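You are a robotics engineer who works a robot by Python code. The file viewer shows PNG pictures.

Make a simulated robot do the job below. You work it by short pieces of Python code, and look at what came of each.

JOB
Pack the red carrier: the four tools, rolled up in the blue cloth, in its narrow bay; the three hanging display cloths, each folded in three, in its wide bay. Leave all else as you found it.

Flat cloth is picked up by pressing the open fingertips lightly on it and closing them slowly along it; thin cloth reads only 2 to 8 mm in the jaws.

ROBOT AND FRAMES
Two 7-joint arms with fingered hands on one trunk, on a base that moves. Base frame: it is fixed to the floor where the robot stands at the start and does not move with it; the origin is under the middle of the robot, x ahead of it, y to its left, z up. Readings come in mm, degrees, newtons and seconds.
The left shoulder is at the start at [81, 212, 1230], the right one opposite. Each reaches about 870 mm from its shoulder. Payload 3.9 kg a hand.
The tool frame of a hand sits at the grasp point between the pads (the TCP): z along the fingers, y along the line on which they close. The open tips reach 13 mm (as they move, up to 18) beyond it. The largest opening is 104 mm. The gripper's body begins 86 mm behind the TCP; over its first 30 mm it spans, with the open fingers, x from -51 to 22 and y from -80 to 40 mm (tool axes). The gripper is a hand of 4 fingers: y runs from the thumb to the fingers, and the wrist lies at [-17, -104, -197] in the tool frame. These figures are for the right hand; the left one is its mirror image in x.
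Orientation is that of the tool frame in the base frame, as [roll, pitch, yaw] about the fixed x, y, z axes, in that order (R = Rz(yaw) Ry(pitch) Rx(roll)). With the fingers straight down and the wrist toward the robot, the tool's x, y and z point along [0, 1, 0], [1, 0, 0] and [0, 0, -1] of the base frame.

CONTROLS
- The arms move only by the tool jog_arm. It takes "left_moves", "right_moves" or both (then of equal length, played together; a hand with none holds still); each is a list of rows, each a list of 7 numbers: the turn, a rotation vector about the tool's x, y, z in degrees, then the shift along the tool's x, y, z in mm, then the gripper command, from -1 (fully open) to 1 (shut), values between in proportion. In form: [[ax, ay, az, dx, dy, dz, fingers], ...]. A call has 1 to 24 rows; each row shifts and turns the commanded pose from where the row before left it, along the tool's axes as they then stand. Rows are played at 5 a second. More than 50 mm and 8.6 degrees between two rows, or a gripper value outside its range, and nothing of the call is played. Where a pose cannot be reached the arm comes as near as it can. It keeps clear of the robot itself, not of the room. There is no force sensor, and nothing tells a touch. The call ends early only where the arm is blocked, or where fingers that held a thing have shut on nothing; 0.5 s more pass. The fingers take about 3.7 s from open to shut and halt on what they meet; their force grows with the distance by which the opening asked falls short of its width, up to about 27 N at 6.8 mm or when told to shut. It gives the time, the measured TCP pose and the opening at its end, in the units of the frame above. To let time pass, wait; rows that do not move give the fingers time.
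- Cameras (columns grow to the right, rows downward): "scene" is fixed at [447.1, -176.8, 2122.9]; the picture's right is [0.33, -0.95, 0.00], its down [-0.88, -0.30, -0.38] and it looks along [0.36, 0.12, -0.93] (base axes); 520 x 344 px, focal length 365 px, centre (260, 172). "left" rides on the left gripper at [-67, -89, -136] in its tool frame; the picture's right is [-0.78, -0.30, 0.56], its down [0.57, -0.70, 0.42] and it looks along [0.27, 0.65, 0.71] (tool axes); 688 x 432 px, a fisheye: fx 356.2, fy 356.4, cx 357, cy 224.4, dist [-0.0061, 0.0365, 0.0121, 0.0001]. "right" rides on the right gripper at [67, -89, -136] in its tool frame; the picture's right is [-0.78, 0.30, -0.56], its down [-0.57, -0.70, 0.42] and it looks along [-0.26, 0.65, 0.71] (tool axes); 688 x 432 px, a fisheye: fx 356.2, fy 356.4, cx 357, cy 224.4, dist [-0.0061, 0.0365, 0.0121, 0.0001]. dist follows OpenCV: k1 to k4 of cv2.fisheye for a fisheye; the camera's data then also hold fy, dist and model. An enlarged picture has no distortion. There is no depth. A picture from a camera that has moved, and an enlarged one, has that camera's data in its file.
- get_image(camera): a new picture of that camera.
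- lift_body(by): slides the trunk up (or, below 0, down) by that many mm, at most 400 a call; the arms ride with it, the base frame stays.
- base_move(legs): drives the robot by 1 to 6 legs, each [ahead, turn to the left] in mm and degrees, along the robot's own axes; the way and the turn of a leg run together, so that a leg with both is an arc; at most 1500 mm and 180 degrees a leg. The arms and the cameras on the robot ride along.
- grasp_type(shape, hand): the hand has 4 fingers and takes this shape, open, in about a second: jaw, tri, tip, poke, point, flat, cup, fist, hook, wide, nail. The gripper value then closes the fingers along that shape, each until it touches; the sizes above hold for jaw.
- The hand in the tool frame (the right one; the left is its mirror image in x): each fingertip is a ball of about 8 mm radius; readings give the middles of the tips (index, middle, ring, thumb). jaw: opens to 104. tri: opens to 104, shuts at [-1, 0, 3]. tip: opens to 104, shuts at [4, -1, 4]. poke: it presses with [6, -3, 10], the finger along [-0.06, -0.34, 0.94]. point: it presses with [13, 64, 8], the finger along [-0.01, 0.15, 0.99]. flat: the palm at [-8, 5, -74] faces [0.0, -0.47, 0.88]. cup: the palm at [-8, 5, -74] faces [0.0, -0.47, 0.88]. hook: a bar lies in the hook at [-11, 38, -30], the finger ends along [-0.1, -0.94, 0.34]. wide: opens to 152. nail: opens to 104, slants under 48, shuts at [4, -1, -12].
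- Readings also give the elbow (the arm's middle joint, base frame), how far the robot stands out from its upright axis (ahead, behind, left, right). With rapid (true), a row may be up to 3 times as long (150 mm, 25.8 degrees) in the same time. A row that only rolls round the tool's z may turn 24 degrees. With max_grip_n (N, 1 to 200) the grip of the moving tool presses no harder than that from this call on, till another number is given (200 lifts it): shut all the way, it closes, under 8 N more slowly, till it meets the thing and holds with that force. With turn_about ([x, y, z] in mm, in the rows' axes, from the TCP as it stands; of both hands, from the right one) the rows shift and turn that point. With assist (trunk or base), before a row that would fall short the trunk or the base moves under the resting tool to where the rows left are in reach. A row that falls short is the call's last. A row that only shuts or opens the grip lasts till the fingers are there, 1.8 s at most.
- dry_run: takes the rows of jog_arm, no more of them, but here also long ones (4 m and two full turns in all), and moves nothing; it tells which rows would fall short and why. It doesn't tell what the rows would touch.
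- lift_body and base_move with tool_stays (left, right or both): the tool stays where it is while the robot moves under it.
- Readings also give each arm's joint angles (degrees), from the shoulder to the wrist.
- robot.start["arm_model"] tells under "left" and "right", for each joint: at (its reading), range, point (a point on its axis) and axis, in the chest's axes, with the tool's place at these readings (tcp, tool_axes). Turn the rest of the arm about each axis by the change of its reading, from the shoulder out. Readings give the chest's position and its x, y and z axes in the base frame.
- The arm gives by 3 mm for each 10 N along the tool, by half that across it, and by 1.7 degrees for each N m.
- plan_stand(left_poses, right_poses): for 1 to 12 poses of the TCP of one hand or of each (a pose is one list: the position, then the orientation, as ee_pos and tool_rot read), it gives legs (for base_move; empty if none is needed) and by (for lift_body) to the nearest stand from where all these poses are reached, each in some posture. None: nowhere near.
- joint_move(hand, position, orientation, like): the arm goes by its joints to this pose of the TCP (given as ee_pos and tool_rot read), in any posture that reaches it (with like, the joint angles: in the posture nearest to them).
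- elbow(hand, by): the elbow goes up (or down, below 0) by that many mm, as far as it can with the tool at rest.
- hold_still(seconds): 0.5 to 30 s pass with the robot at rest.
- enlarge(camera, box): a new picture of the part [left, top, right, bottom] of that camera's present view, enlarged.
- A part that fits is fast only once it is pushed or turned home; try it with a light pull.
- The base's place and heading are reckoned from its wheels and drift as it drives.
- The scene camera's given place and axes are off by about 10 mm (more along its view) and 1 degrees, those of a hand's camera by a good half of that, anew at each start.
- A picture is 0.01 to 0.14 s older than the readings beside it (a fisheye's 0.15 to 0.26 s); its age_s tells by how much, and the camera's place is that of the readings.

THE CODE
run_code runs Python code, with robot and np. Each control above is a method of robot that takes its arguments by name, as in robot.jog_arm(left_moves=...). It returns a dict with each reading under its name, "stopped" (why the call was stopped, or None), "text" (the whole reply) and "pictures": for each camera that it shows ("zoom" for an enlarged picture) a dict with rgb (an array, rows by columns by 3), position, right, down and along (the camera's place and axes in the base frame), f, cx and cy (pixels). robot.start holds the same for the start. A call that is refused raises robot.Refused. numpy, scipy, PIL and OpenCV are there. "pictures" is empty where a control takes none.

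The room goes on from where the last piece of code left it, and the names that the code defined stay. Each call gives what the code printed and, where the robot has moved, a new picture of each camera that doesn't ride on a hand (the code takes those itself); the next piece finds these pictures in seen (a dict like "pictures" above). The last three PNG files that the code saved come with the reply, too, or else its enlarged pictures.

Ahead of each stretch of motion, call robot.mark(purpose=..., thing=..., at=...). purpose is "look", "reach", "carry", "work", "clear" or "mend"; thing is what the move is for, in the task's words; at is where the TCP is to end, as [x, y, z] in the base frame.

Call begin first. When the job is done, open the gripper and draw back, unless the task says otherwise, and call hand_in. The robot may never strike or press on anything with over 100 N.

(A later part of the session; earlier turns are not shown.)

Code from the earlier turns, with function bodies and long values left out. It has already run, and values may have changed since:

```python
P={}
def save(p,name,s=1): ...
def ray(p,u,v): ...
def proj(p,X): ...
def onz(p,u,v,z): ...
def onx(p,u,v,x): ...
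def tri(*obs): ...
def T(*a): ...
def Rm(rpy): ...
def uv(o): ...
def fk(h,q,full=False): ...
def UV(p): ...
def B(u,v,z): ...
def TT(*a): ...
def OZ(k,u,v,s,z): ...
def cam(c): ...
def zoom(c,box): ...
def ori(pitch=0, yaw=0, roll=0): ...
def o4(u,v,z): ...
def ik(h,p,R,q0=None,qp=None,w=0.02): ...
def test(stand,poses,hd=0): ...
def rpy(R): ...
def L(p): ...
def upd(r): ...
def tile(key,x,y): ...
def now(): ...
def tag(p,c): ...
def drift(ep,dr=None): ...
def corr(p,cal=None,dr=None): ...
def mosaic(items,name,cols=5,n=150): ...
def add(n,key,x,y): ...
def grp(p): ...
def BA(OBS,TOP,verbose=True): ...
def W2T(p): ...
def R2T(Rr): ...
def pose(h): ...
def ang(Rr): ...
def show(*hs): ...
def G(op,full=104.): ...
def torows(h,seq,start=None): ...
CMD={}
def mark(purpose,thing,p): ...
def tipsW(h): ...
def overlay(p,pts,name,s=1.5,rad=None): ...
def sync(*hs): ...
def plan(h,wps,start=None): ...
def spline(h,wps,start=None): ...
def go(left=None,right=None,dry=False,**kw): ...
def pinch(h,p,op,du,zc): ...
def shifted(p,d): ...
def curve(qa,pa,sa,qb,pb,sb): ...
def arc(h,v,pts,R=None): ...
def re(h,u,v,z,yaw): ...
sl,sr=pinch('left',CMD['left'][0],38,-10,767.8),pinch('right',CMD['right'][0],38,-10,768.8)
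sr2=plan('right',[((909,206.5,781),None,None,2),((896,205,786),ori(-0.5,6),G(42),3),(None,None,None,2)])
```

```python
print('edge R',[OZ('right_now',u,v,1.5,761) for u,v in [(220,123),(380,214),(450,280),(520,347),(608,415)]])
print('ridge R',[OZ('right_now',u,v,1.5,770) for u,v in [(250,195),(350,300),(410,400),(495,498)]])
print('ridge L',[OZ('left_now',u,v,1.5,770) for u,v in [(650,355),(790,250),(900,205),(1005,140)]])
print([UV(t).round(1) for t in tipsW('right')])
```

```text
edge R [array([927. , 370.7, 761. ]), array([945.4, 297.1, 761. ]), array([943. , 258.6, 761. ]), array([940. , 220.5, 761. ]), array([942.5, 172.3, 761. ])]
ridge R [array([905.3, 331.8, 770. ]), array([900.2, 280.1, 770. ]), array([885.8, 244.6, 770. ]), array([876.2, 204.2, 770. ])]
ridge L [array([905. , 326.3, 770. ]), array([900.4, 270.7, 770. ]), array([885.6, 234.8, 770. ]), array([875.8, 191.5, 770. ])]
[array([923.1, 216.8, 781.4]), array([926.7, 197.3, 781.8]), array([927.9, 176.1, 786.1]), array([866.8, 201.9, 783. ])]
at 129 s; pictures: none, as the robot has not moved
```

```python
go(right=plan('right',[((911,206,783),ori(-0.2,6),G(32),2),(None,None,None,1),((911,206,768.5),None,None,3)]))
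sr=pinch('right',CMD['right'][0],32,-4,768.8)
go(right=sr[:3])
now(); save(P['right_now'],'right.png',1.5); P['l37']=zoom('left',[520,0,688,160]); save(P['l37'],'l37.png',1.3)
```

```text
right off [0.4 0.6 3.4] right uvz [911.4 206.6 771.9] pitch,yaw,roll [-0.2  6.3 -0.1] open 30.3 tips [[8.4, 23.4, 4.2], [-10.6, 23.6, 4.5], [-32.4, 23.6, 0.2], [-1.1, -23.2, 2.6]] q [ 39.  20. -54.  77.  14. -61.  55.] t 130.6
right off [0.6 0.7 1.6] right uvz [909.7 206.4 770.4] pitch,yaw,roll [-0.3  6.3 -0.2] open 12.9 tips [[7.7, 11.4, 1.6], [-11.1, 10.7, 2.1], [-29.6, 11.0, 0.1], [0.8, -2.2, -1.6]] q [ 39.  20. -54.  77.  13. -61.  55.] t 131.9
at 133 s; pictures: scene, right.png, l37.png
```

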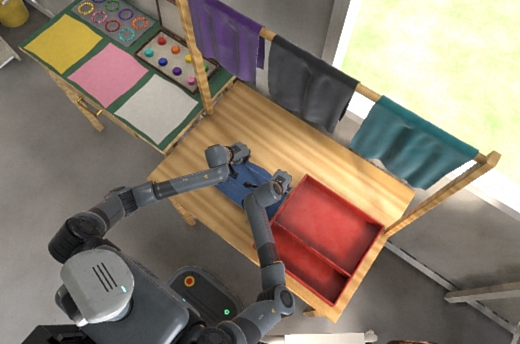

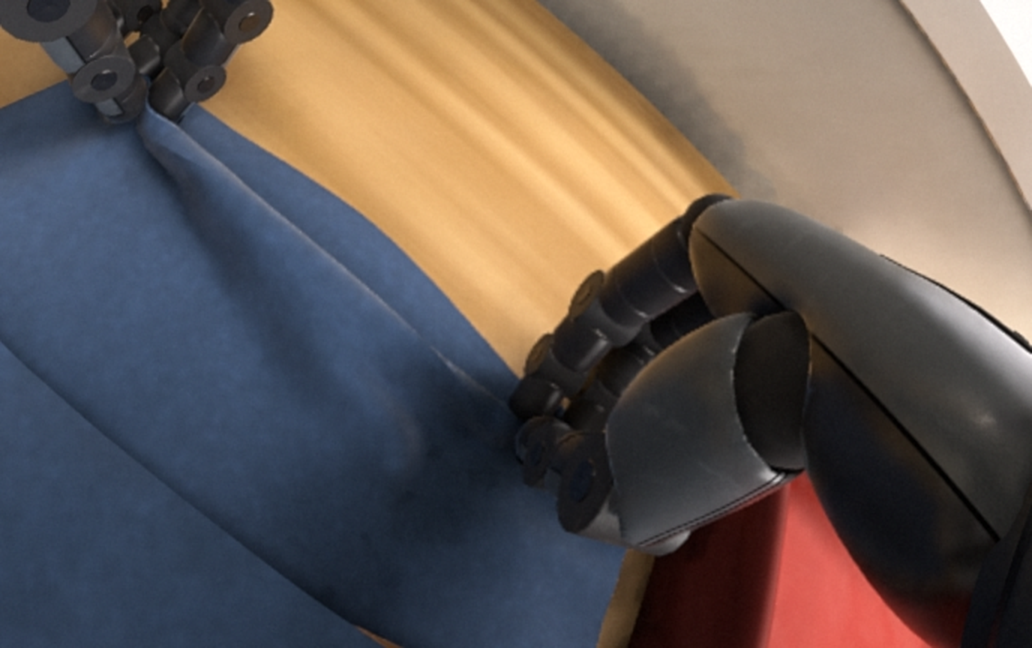

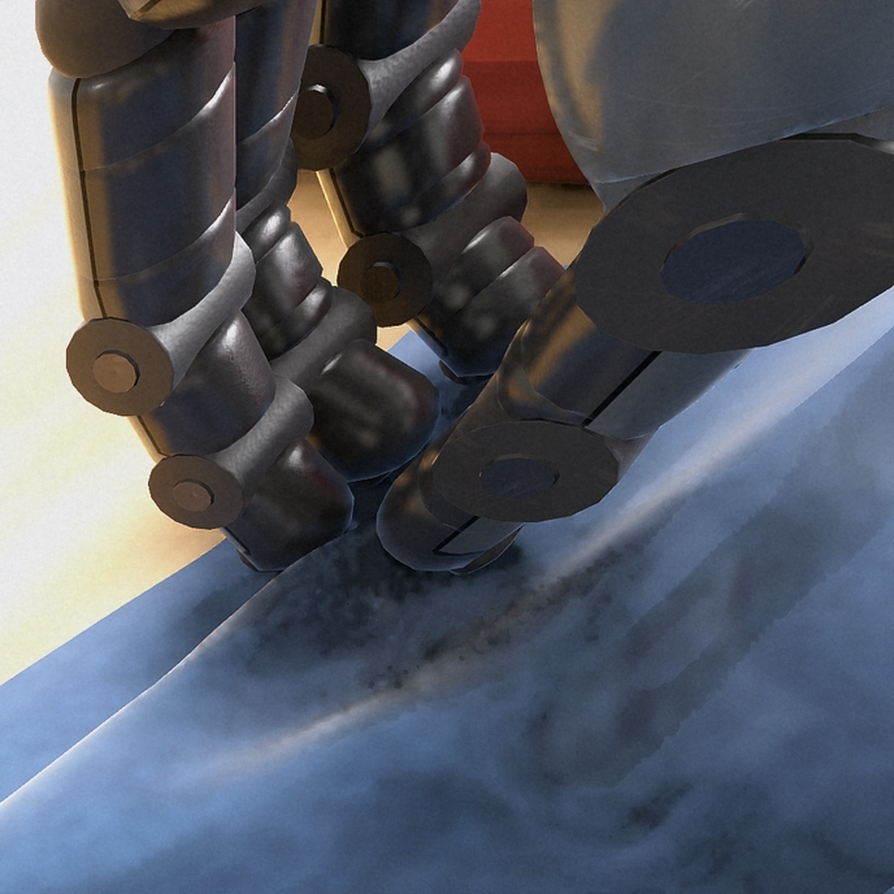

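```python
go(right=plan('right',[((909,206,769.3),None,1.0,1),(None,None,None,3)]))
mark('work','the blue cloth, far flap round the tools',(740,372,795))
go(spline('left',[((898,372,803),None,None,4)]),spline('right',[((902,206,803),None,None,4)]))
now(); save(P['right_now'],'right.png',1.5); save(P['left_now'],'left.png',1.5)
```

```text
right off [0.7 0.1 1.5] right uvz [909.7 206.1 770.8] pitch,yaw,roll [-0.3  6.2 -0.1] open 4.4 tips [[6.6, 8.3, 3.2], [-11.2, 8.6, 2.8], [-30.5, 6.1, 0.6], [0.2, -3.0, 0.0]] q [ 39.  20. -54.  77.  14. -61.  55.] t 133.9
left off [ 0.   1.  -0.5] left uvz [898.  373.  802.5] pitch,yaw,roll [-2.4 -6.1  0. ] open 3.0 tips [[-7.4, 10.4, 3.2], [11.0, 7.8, 3.2], [29.6, 4.4, 1.0], [0.8, -1.3, -0.2]] q [ 26.  26. -35.  91.  17. -68.  36.] t 135.2
right off [ 0.5 -0.1  0.4] right uvz [902.5 205.9 803.4] pitch,yaw,roll [-0.4  6.3 -0.2] open 3.0 tips [[6.6, 8.3, 3.2], [-11.6, 9.0, 2.9], [-30.1, 4.3, -0.5], [0.4, -1.8, -0.1]] q [ 39.  23. -53.  84.  15. -67.  55.] t 135.2
at 135 s; pictures: scene, right.png, left.png
```

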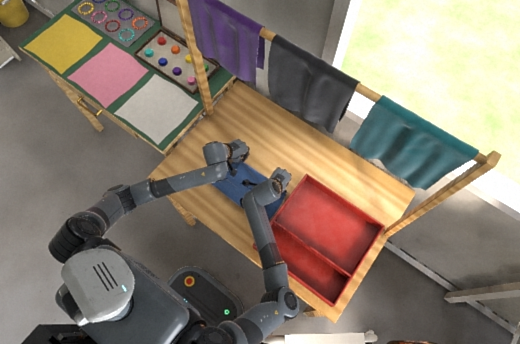

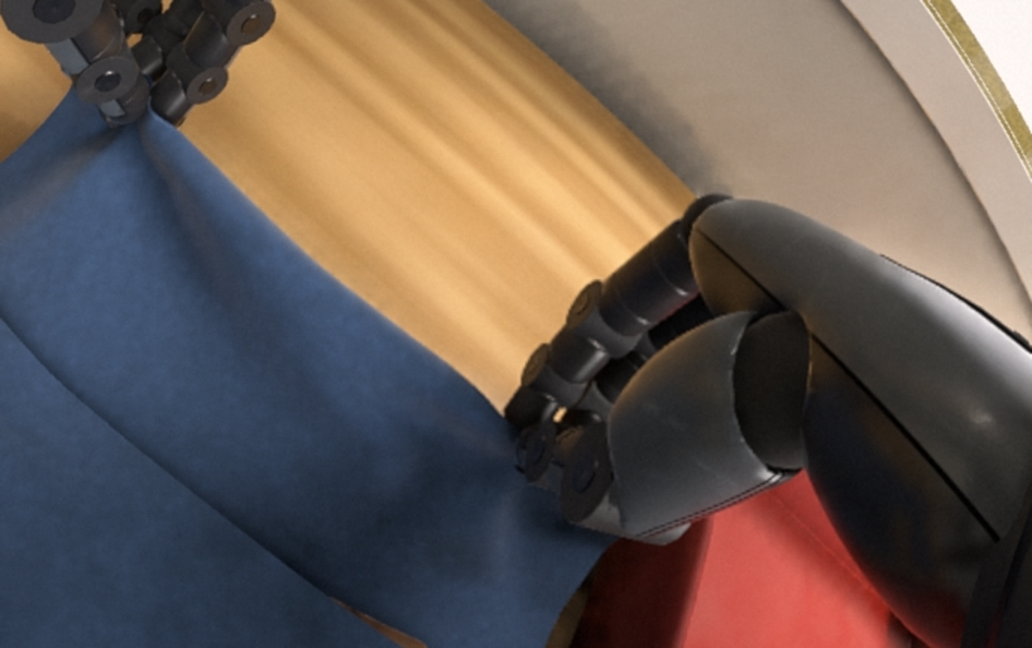

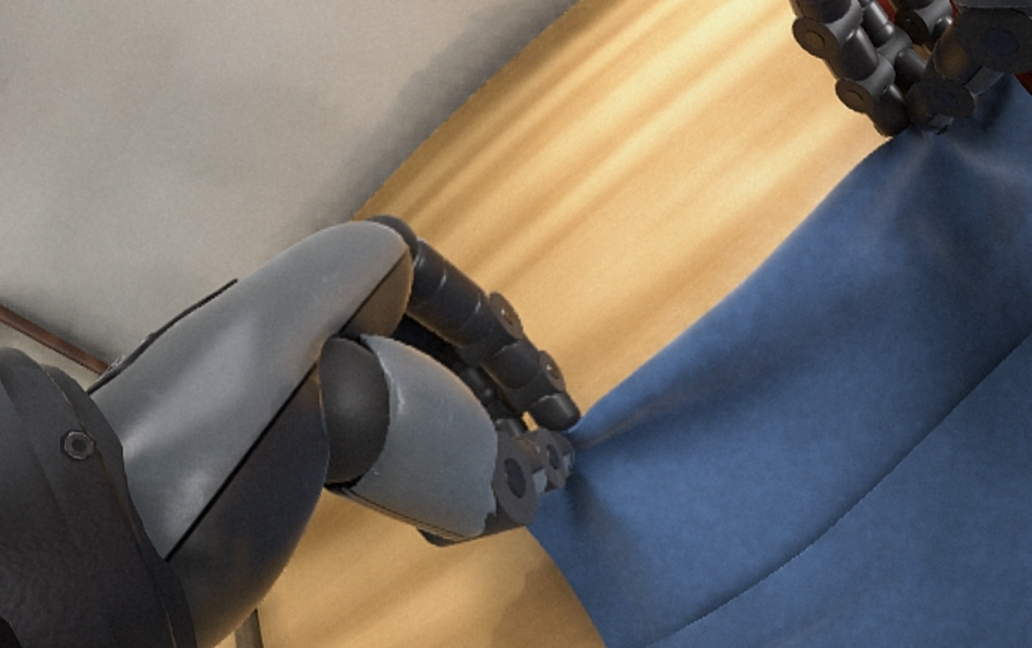

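```python
pts=[(872,834,2),(832,848,2),(796,838,2),(768,812,2),(758,800,2)]
go(arc('left',372,pts,ori(0,-6)),arc('right',206,pts,ori(0,6)))
now(); save(P['right_now'],'right.png',1.5); save(P['left_now'],'left.png',1.5)
P['s6']=zoom('scene',[190,145,300,250]); save(P['s6'],'s6.png',2)
```

```text
left off [ 0.4 -0.1  0.5] left uvz [758.4 371.9 800.5] pitch,yaw,roll [-0.3 -5.9 -0.2] open 3.0 tips [[-7.4, 10.4, 3.2], [11.0, 7.8, 3.2], [29.6, 4.4, 1.0], [0.8, -1.3, -0.2]] q [  4.  34. -37. 120.   4. -71.  43.] t 140.2
right off [0.6 0.4 0. ] right uvz [758.6 206.4 800. ] pitch,yaw,roll [-0.   6.2  0.1] open 3.0 tips [[6.6, 8.3, 3.2], [-11.6, 9.0, 2.9], [-30.1, 4.3, -0.5], [0.4, -1.8, -0.1]] q [ 22.  31. -58. 113.   2. -77.  64.] t 140.2
at 141 s; pictures: scene, right.png, left.png, s6.png
```

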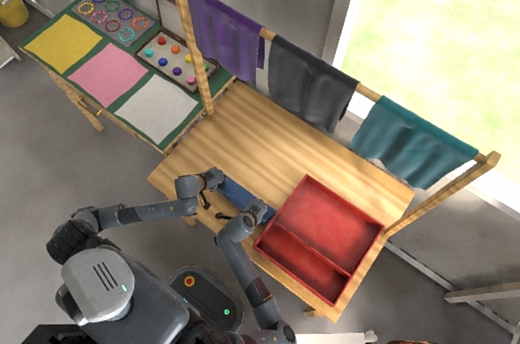

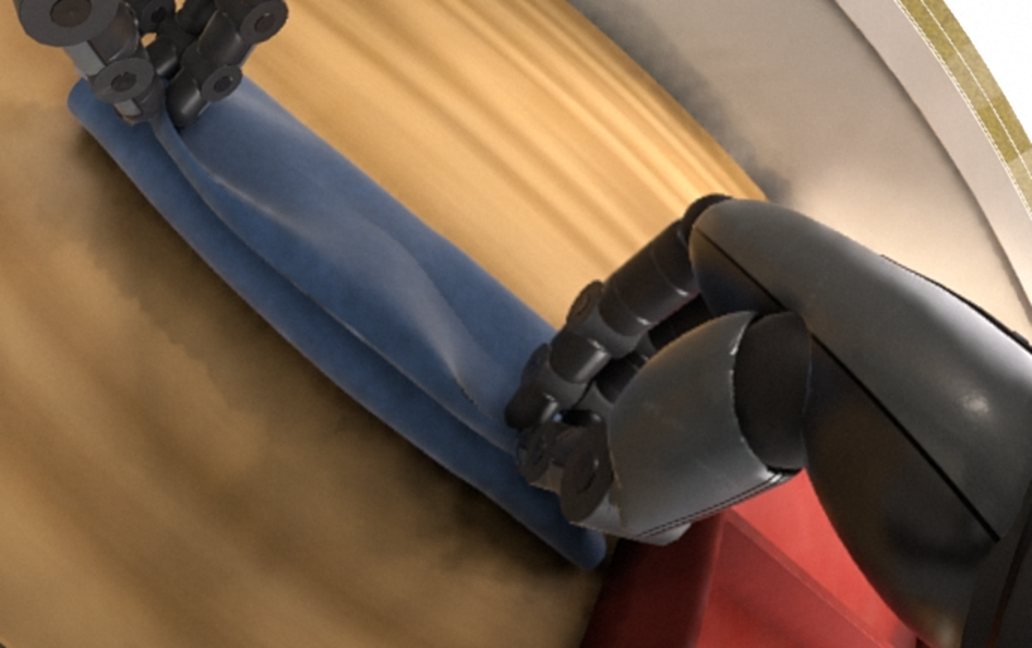

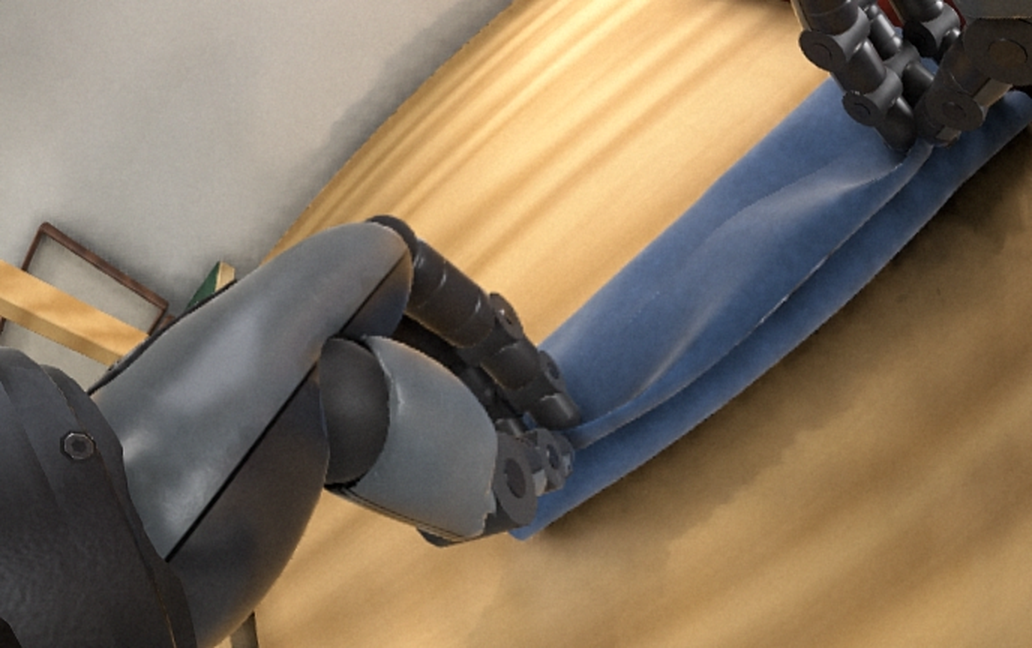

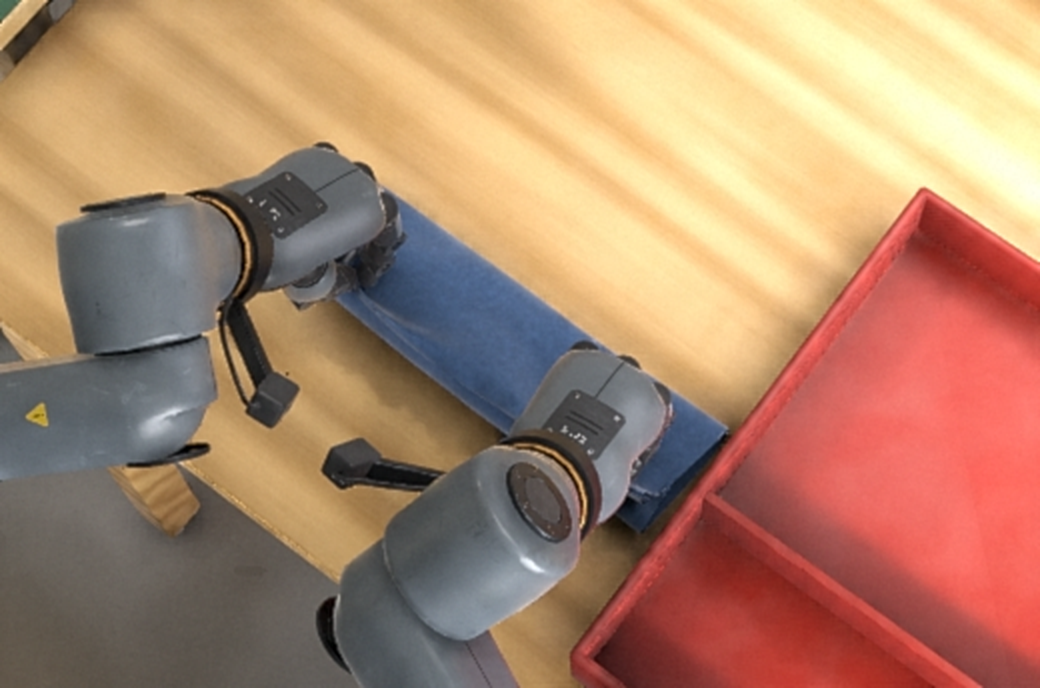

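```python
def sc(pts,z,key='s6'): return [OZ(key,u,v,2,z) for u,v in pts]
print('far',sc([(400,197),(520,283),(728,430)],772),'near',sc([(340,303),(500,428),(640,531)],770))
pts=[(740,799,2),(720,793,3)]
go(arc('left',372,pts),arc('right',206,pts))
now(); save(P['right_now'],'right.png',1.5); save(P['left_now'],'left.png',1.5)
P['s6']=zoom('scene',[190,145,300,250]); save(P['s6'],'s6.png',2)
```

```text
far [array([824. , 394.4, 772. ]), array([823.8, 302.2, 772. ]), array([824.5, 149.1, 772. ])] near [array([749.9, 381.2, 770. ]), array([746.1, 257.1, 770. ]), array([745.8, 154.8, 770. ])]
left off [0.6 0.1 0.3] left uvz [720.6 372.1 793.3] pitch,yaw,roll [-0.3 -5.8 -0.3] open 3.0 tips [[-7.4, 10.4, 3.2], [11.0, 7.8, 3.2], [29.6, 4.4, 1.0], [0.8, -1.3, -0.2]] q [ -3.  35. -39. 124.   0. -71.  45.] t 142.3
right off [ 0.4  0.1 -0.1] right uvz [720.4 206.1 792.9] pitch,yaw,roll [0.1 6.2 0.1] open 2.2 tips [[6.6, 8.3, 3.2], [-11.6, 9.0, 2.9], [-30.1, 4.3, -0.5], [0.4, -1.8, -0.1]] q [ 17.  32. -61. 117.  -3. -79.  66.] t 142.3
at 143 s; pictures: scene, right.png, left.png, s6.png
```

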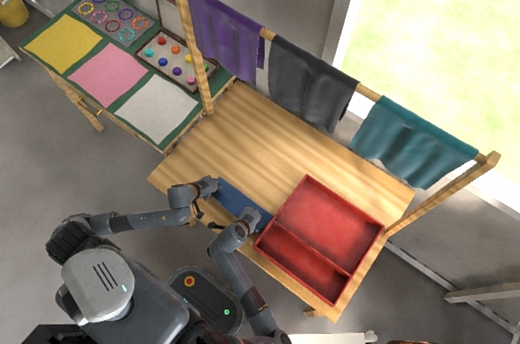

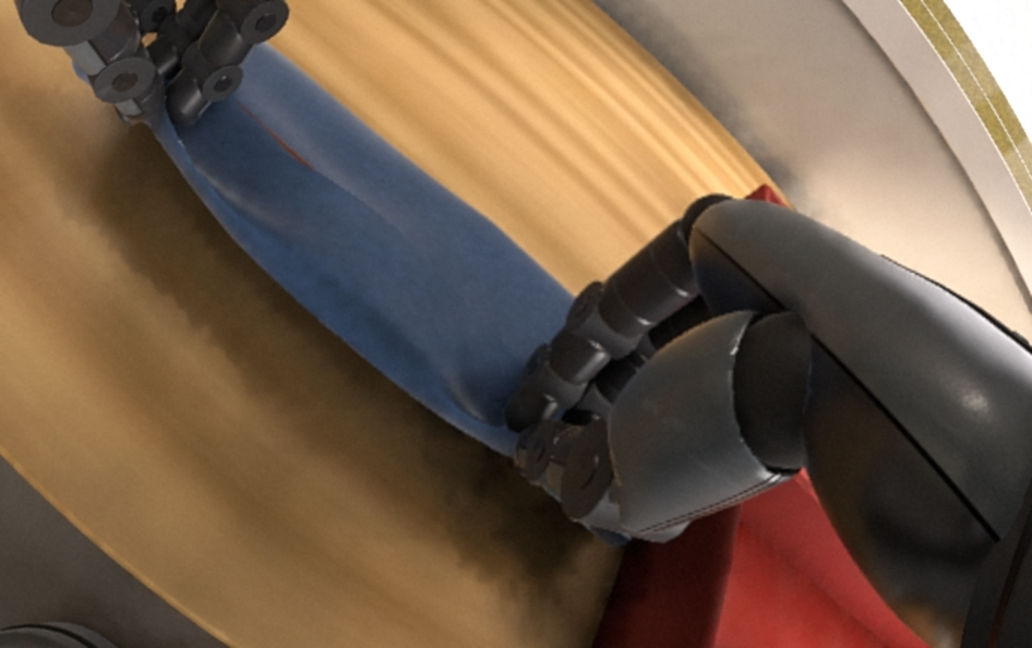

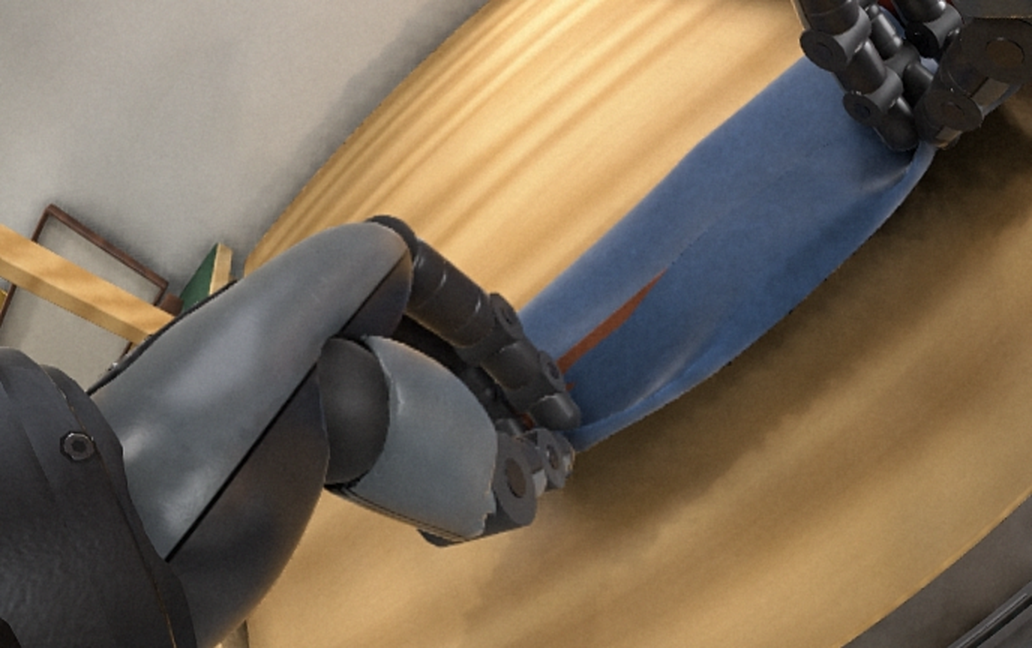

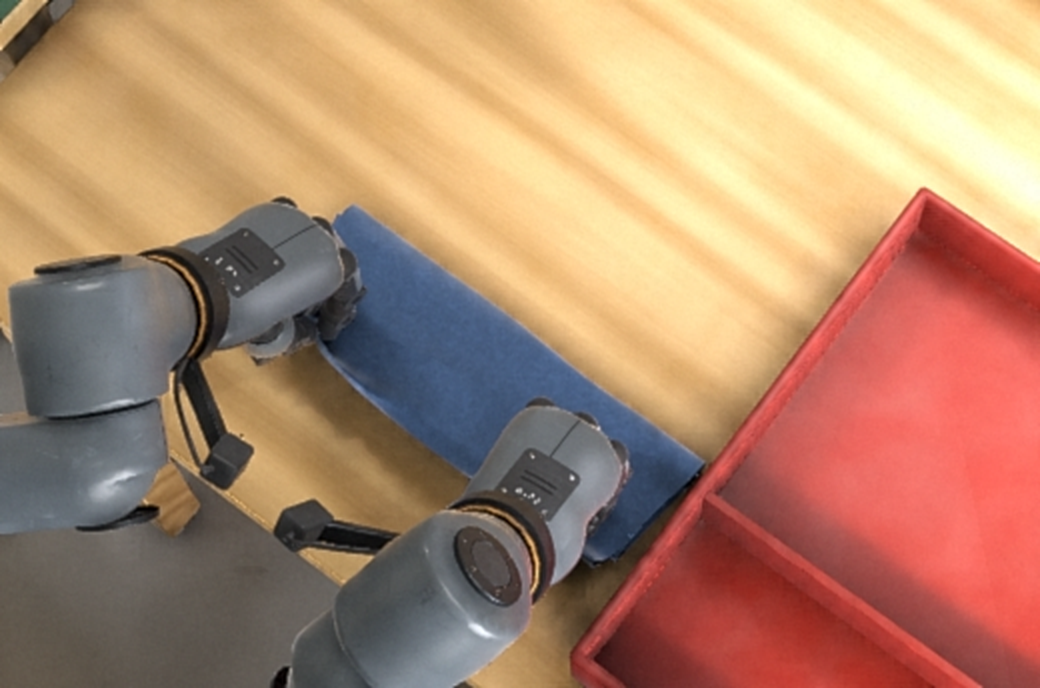

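```python
P['l38']=zoom('left',[340,90,620,330]); save(P['l38'],'l38.png',1.5)
P['r38']=zoom('right',[80,20,330,250]); save(P['r38'],'r38.png',1.5)
P['s7']=zoom('scene',[205,170,280,240]); save(P['s7'],'s7.png',2.5)
print('far',sc([(353,205),(520,322),(706,463)],772),'near',sc([(325,350),(440,455),(592,566)],785))
```

```text
far [array([802.9, 414. , 772. ]), array([804.3, 287.2, 772. ]), array([800.7, 147.7, 772. ])] near [array([719.1, 365.3, 785. ]), array([709.7, 271.8, 785. ]), array([710.5, 162.5, 785. ])]
at 147 s; pictures: l38.png, r38.png, s7.png
```

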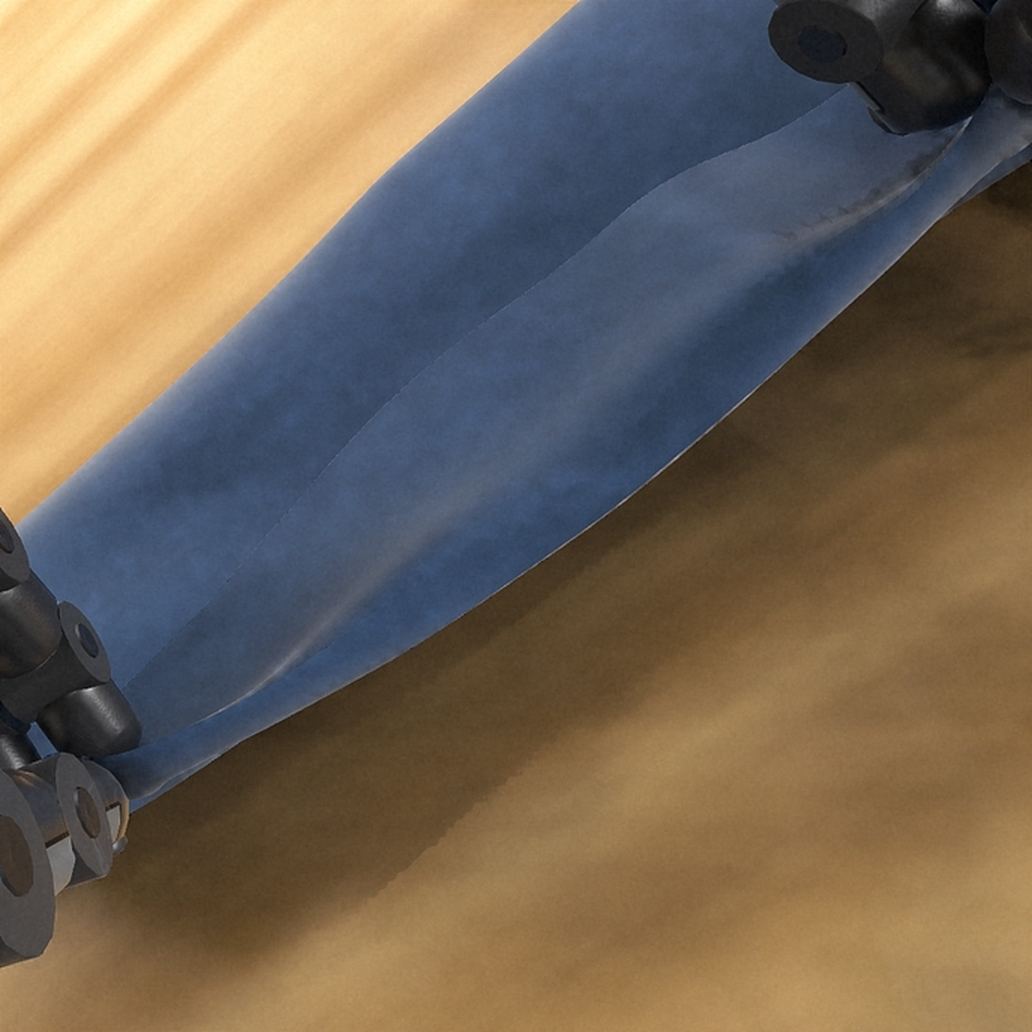

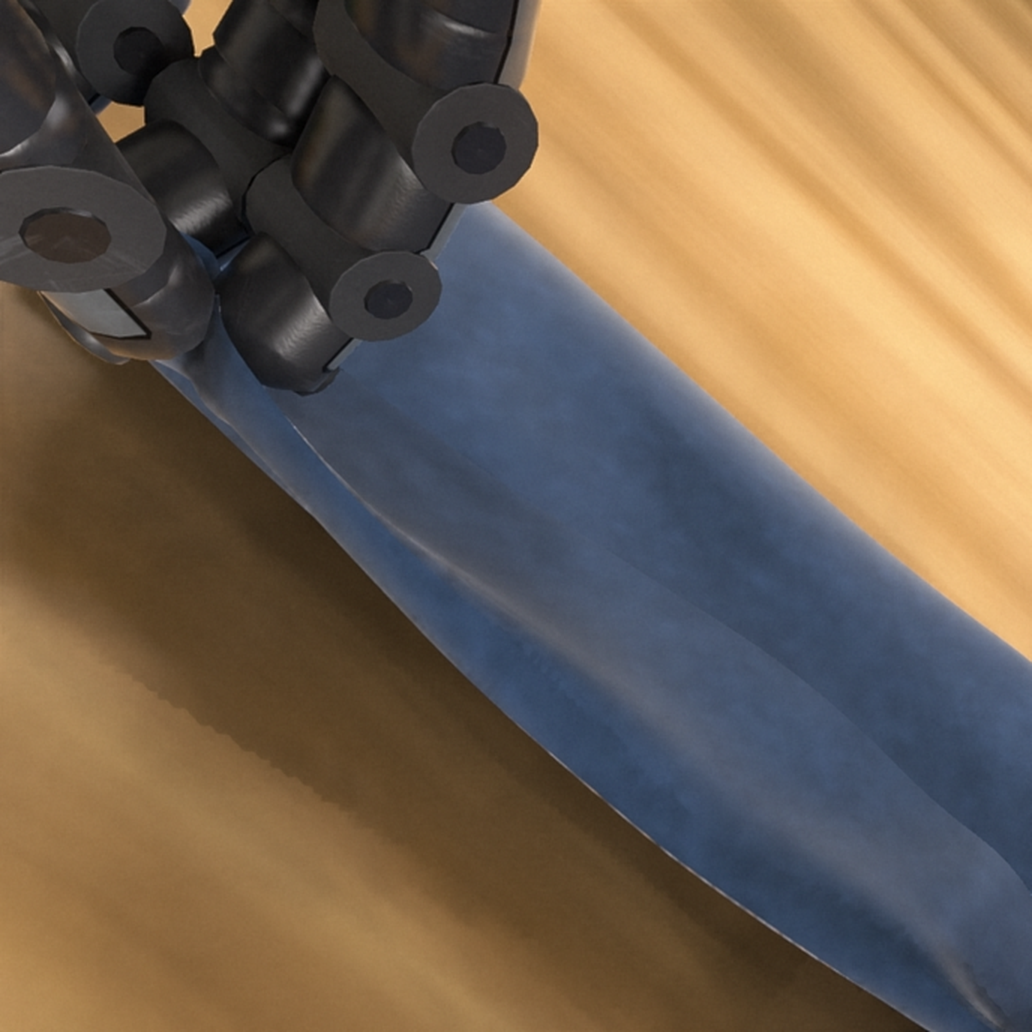

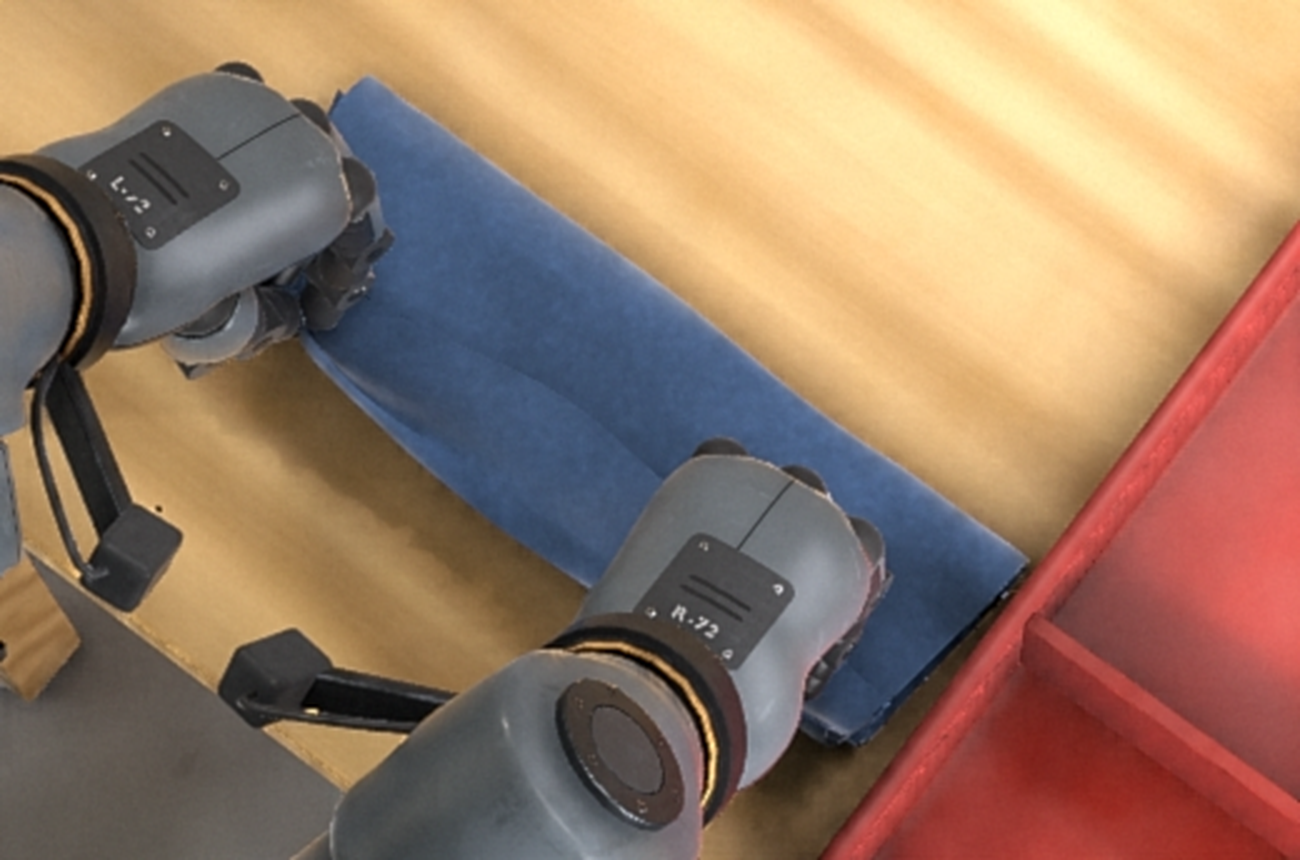

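```python
mark('work','the blue cloth, loose edge',(690,372,780))
go(plan('left',[((728,372,798),None,G(46),6,1),(None,None,None,3)]),plan('right',[((728,206,798),None,G(46),6,1),(None,None,None,3)]))
now(); save(P['right_now'],'right.png',1.5); save(P['left_now'],'left.png',1.5)
P['s7']=zoom('scene',[205,170,280,240]); save(P['s7'],'s7.png',2.5)
```

```text
left off [ 0.4 -0.   0.7] left uvz [728.4 372.  798.7] pitch,yaw,roll [-0.3 -5.8 -0.3] open 44.0 tips [[-9.7, 31.5, 4.0], [11.1, 31.3, 4.5], [32.7, 31.1, -0.1], [-0.1, -30.6, 2.8]] q [ -1.  35. -38. 124.   1. -72.  44.] t 148.6
right off [0.8 0.5 0.3] right uvz [728.8 206.5 798.3] pitch,yaw,roll [-0.   6.2  0.1] open 45.5 tips [[10.0, 30.9, 3.7], [-11.3, 30.5, 4.0], [-31.7, 31.1, -0.1], [-0.4, -31.9, 3.6]] q [ 18.  32. -60. 117.  -2. -79.  65.] t 148.6
at 149 s; pictures: scene, right.png, left.png, s7.png
```

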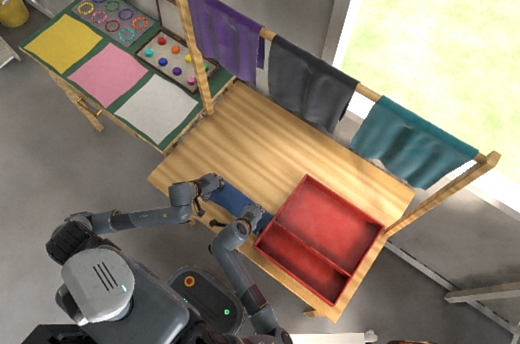

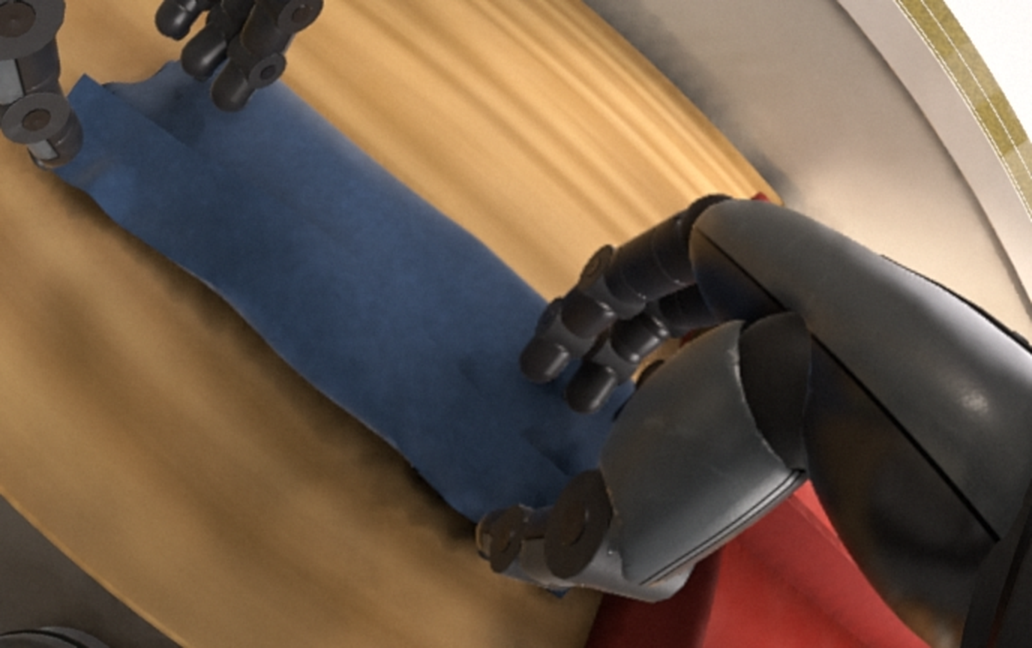

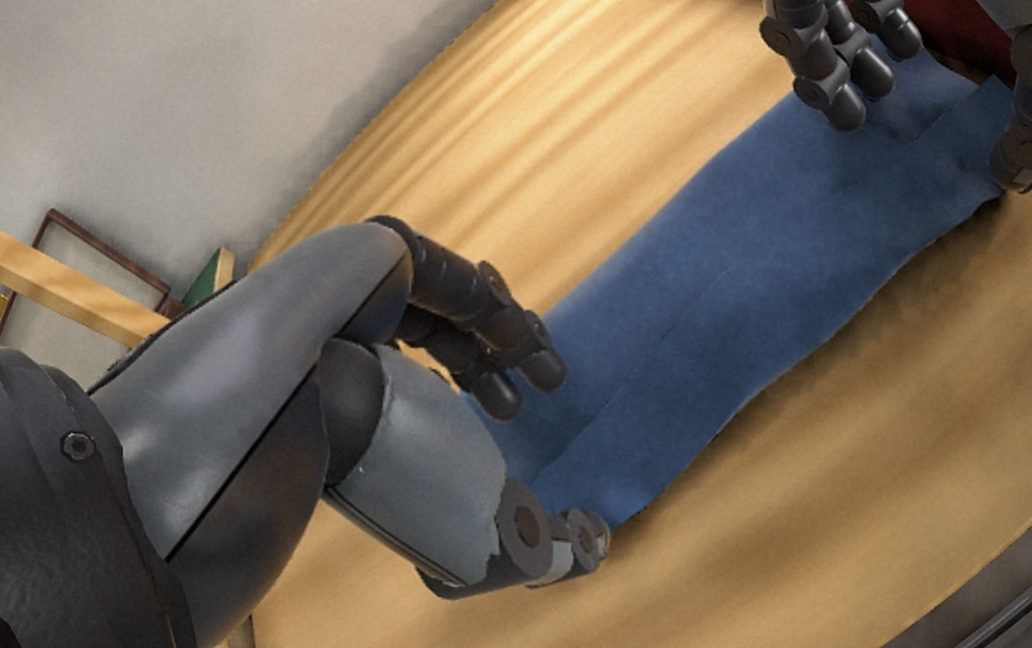

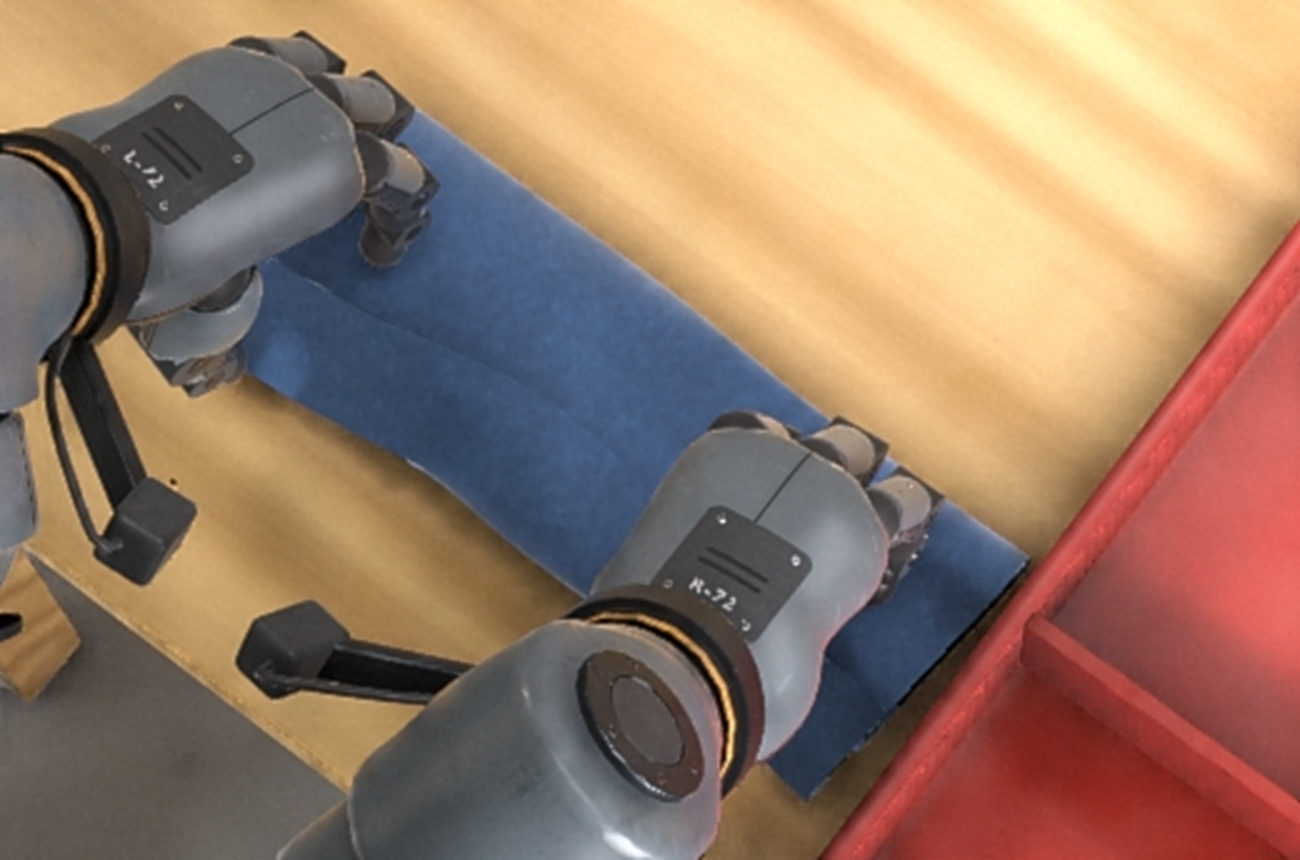

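```python
P['r39']=zoom('right',[10,10,210,200]); save(P['r39'],'r39.png',1.5)
P['l39']=zoom('left',[520,10,688,180]); save(P['l39'],'l39.png',1.5)
P['l40']=zoom('left',[300,200,520,400]); save(P['l40'],'l40.png',1.5)
print('left corner',TT(('right_now',85,74,1.5),('s7',262,262,2.5)))
print('edge',[OZ('s7',u,v,2.5,780) for u,v in [(275,260),(400,328),(520,380),(620,455),(830,662),(880,705)]])
print('crest',[OZ('s7',u,v,2.5,765) for u,v in [(250,380),(410,462),(590,597),(808,800)]])
print('far',[OZ('s7',u,v,2.5,772) for u,v in [(420,112),(690,305),(1028,560)]])
```

```text
left corner (array([723.1, 395.8, 799.1]), [6.6, 6.6])
edge [array([735.2, 395.6, 780. ]), array([741.3, 349.7, 780. ]), array([750.5, 308.8, 780. ]), array([750. , 268.7, 780. ]), array([736.6, 176.8, 780. ]), array([735. , 156.6, 780. ])]
crest [array([702.3, 381.2, 765. ]), array([711.7, 323.6, 765. ]), array([711.3, 251.3, 765. ]), array([701. , 158.7, 765. ])]
far [array([803.6, 392.8, 772. ]), array([803.8, 283. , 772. ]), array([800.6, 148.2, 772. ])]
at 149 s; pictures: r39.png, l39.png, l40.png
```

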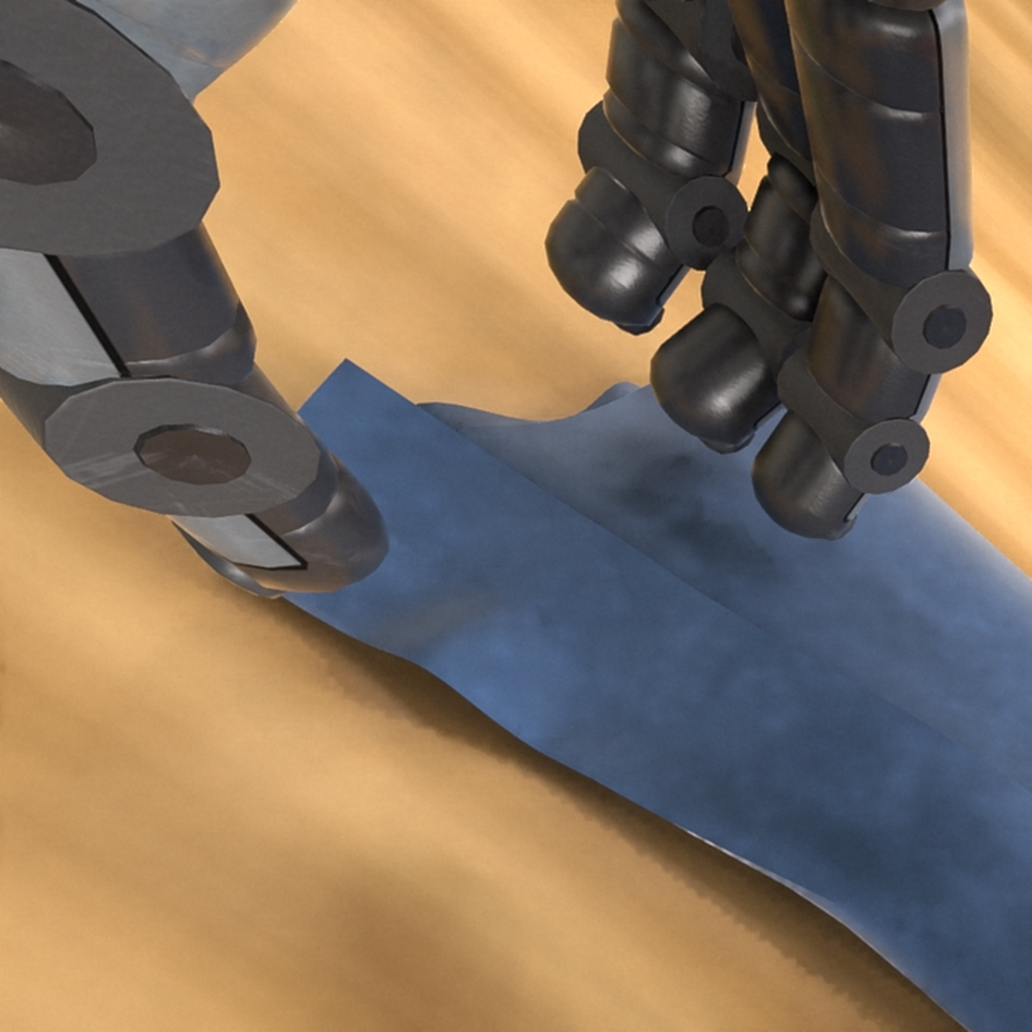

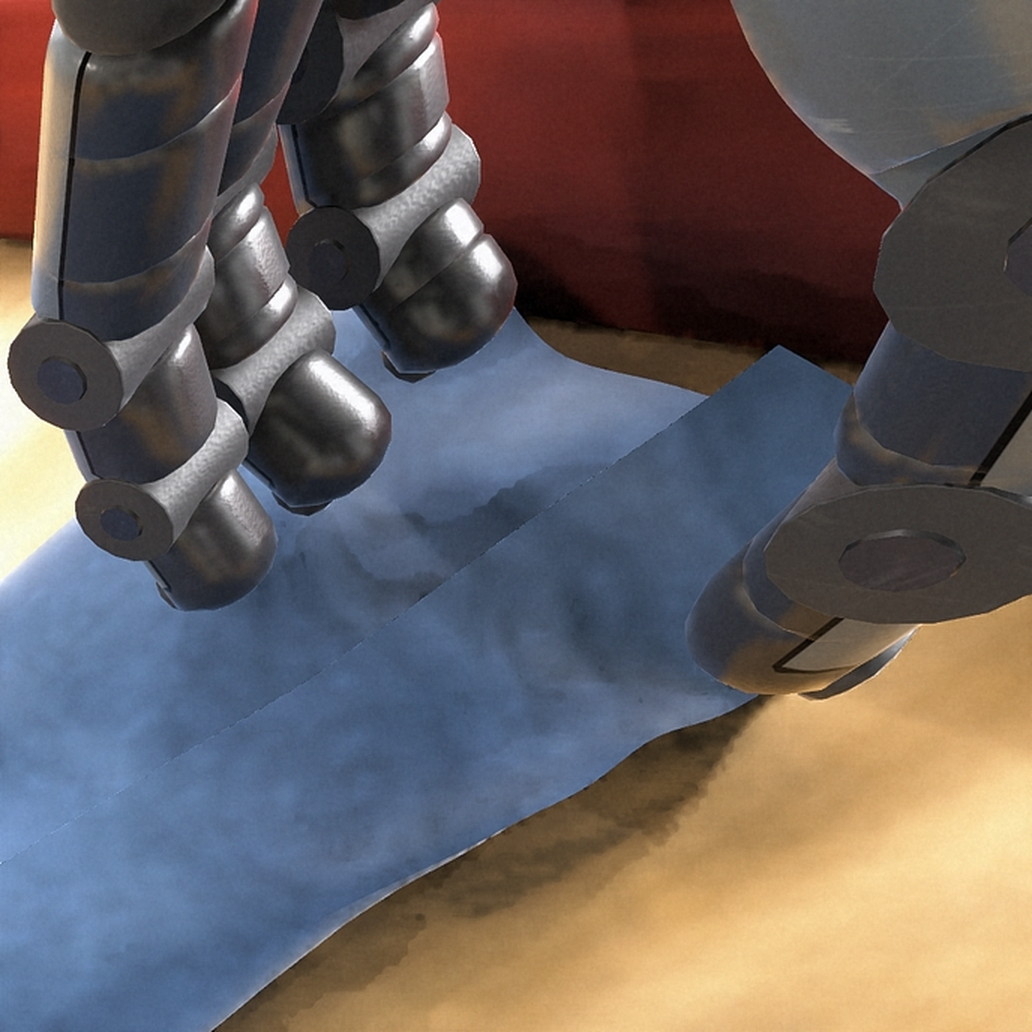

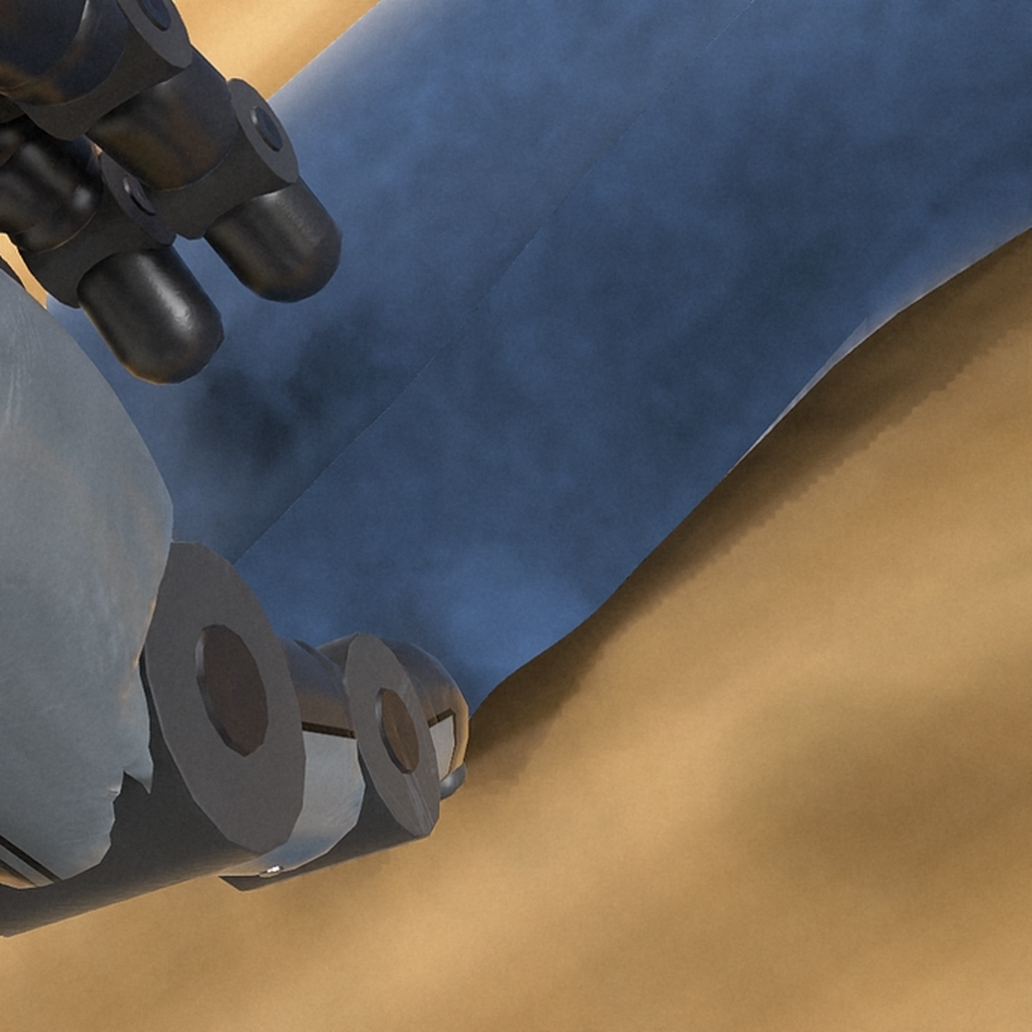

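```python
pts=[(748-31,795,2),(741-31,788,1),(729-31,782,2),(713-31,777.5,2),(678-31,776,4)]
go(arc('left',369,pts),arc('right',209,pts))
now(); save(P['right_now'],'right.png',1.5); save(P['left_now'],'left.png',1.5)
P['s7']=zoom('scene',[195,165,280,245]); save(P['s7'],'s7.png',2.5)
```

```text
left off [-0.7 -0.2  1.5] left uvz [646.3 368.8 777.5] pitch,yaw,roll [-0.3 -5.7 -0.3] open 44.4 tips [[-9.7, 31.5, 4.0], [11.1, 31.3, 4.5], [32.7, 31.1, -0.1], [-0.1, -30.6, 2.8]] q [-15.  38. -43. 132. -11. -67.  49.] t 151.2
right off [-0.2  0.3  0.7] right uvz [646.8 209.3 776.7] pitch,yaw,roll [0.1 6.1 0.2] open 45.9 tips [[10.0, 30.9, 3.7], [-11.3, 30.5, 4.0], [-31.7, 31.1, -0.1], [-0.4, -31.9, 3.6]] q [ 10.  35. -68. 124. -13. -80.  71.] t 151.2
at 152 s; pictures: scene, right.png, left.png, s7.png
```

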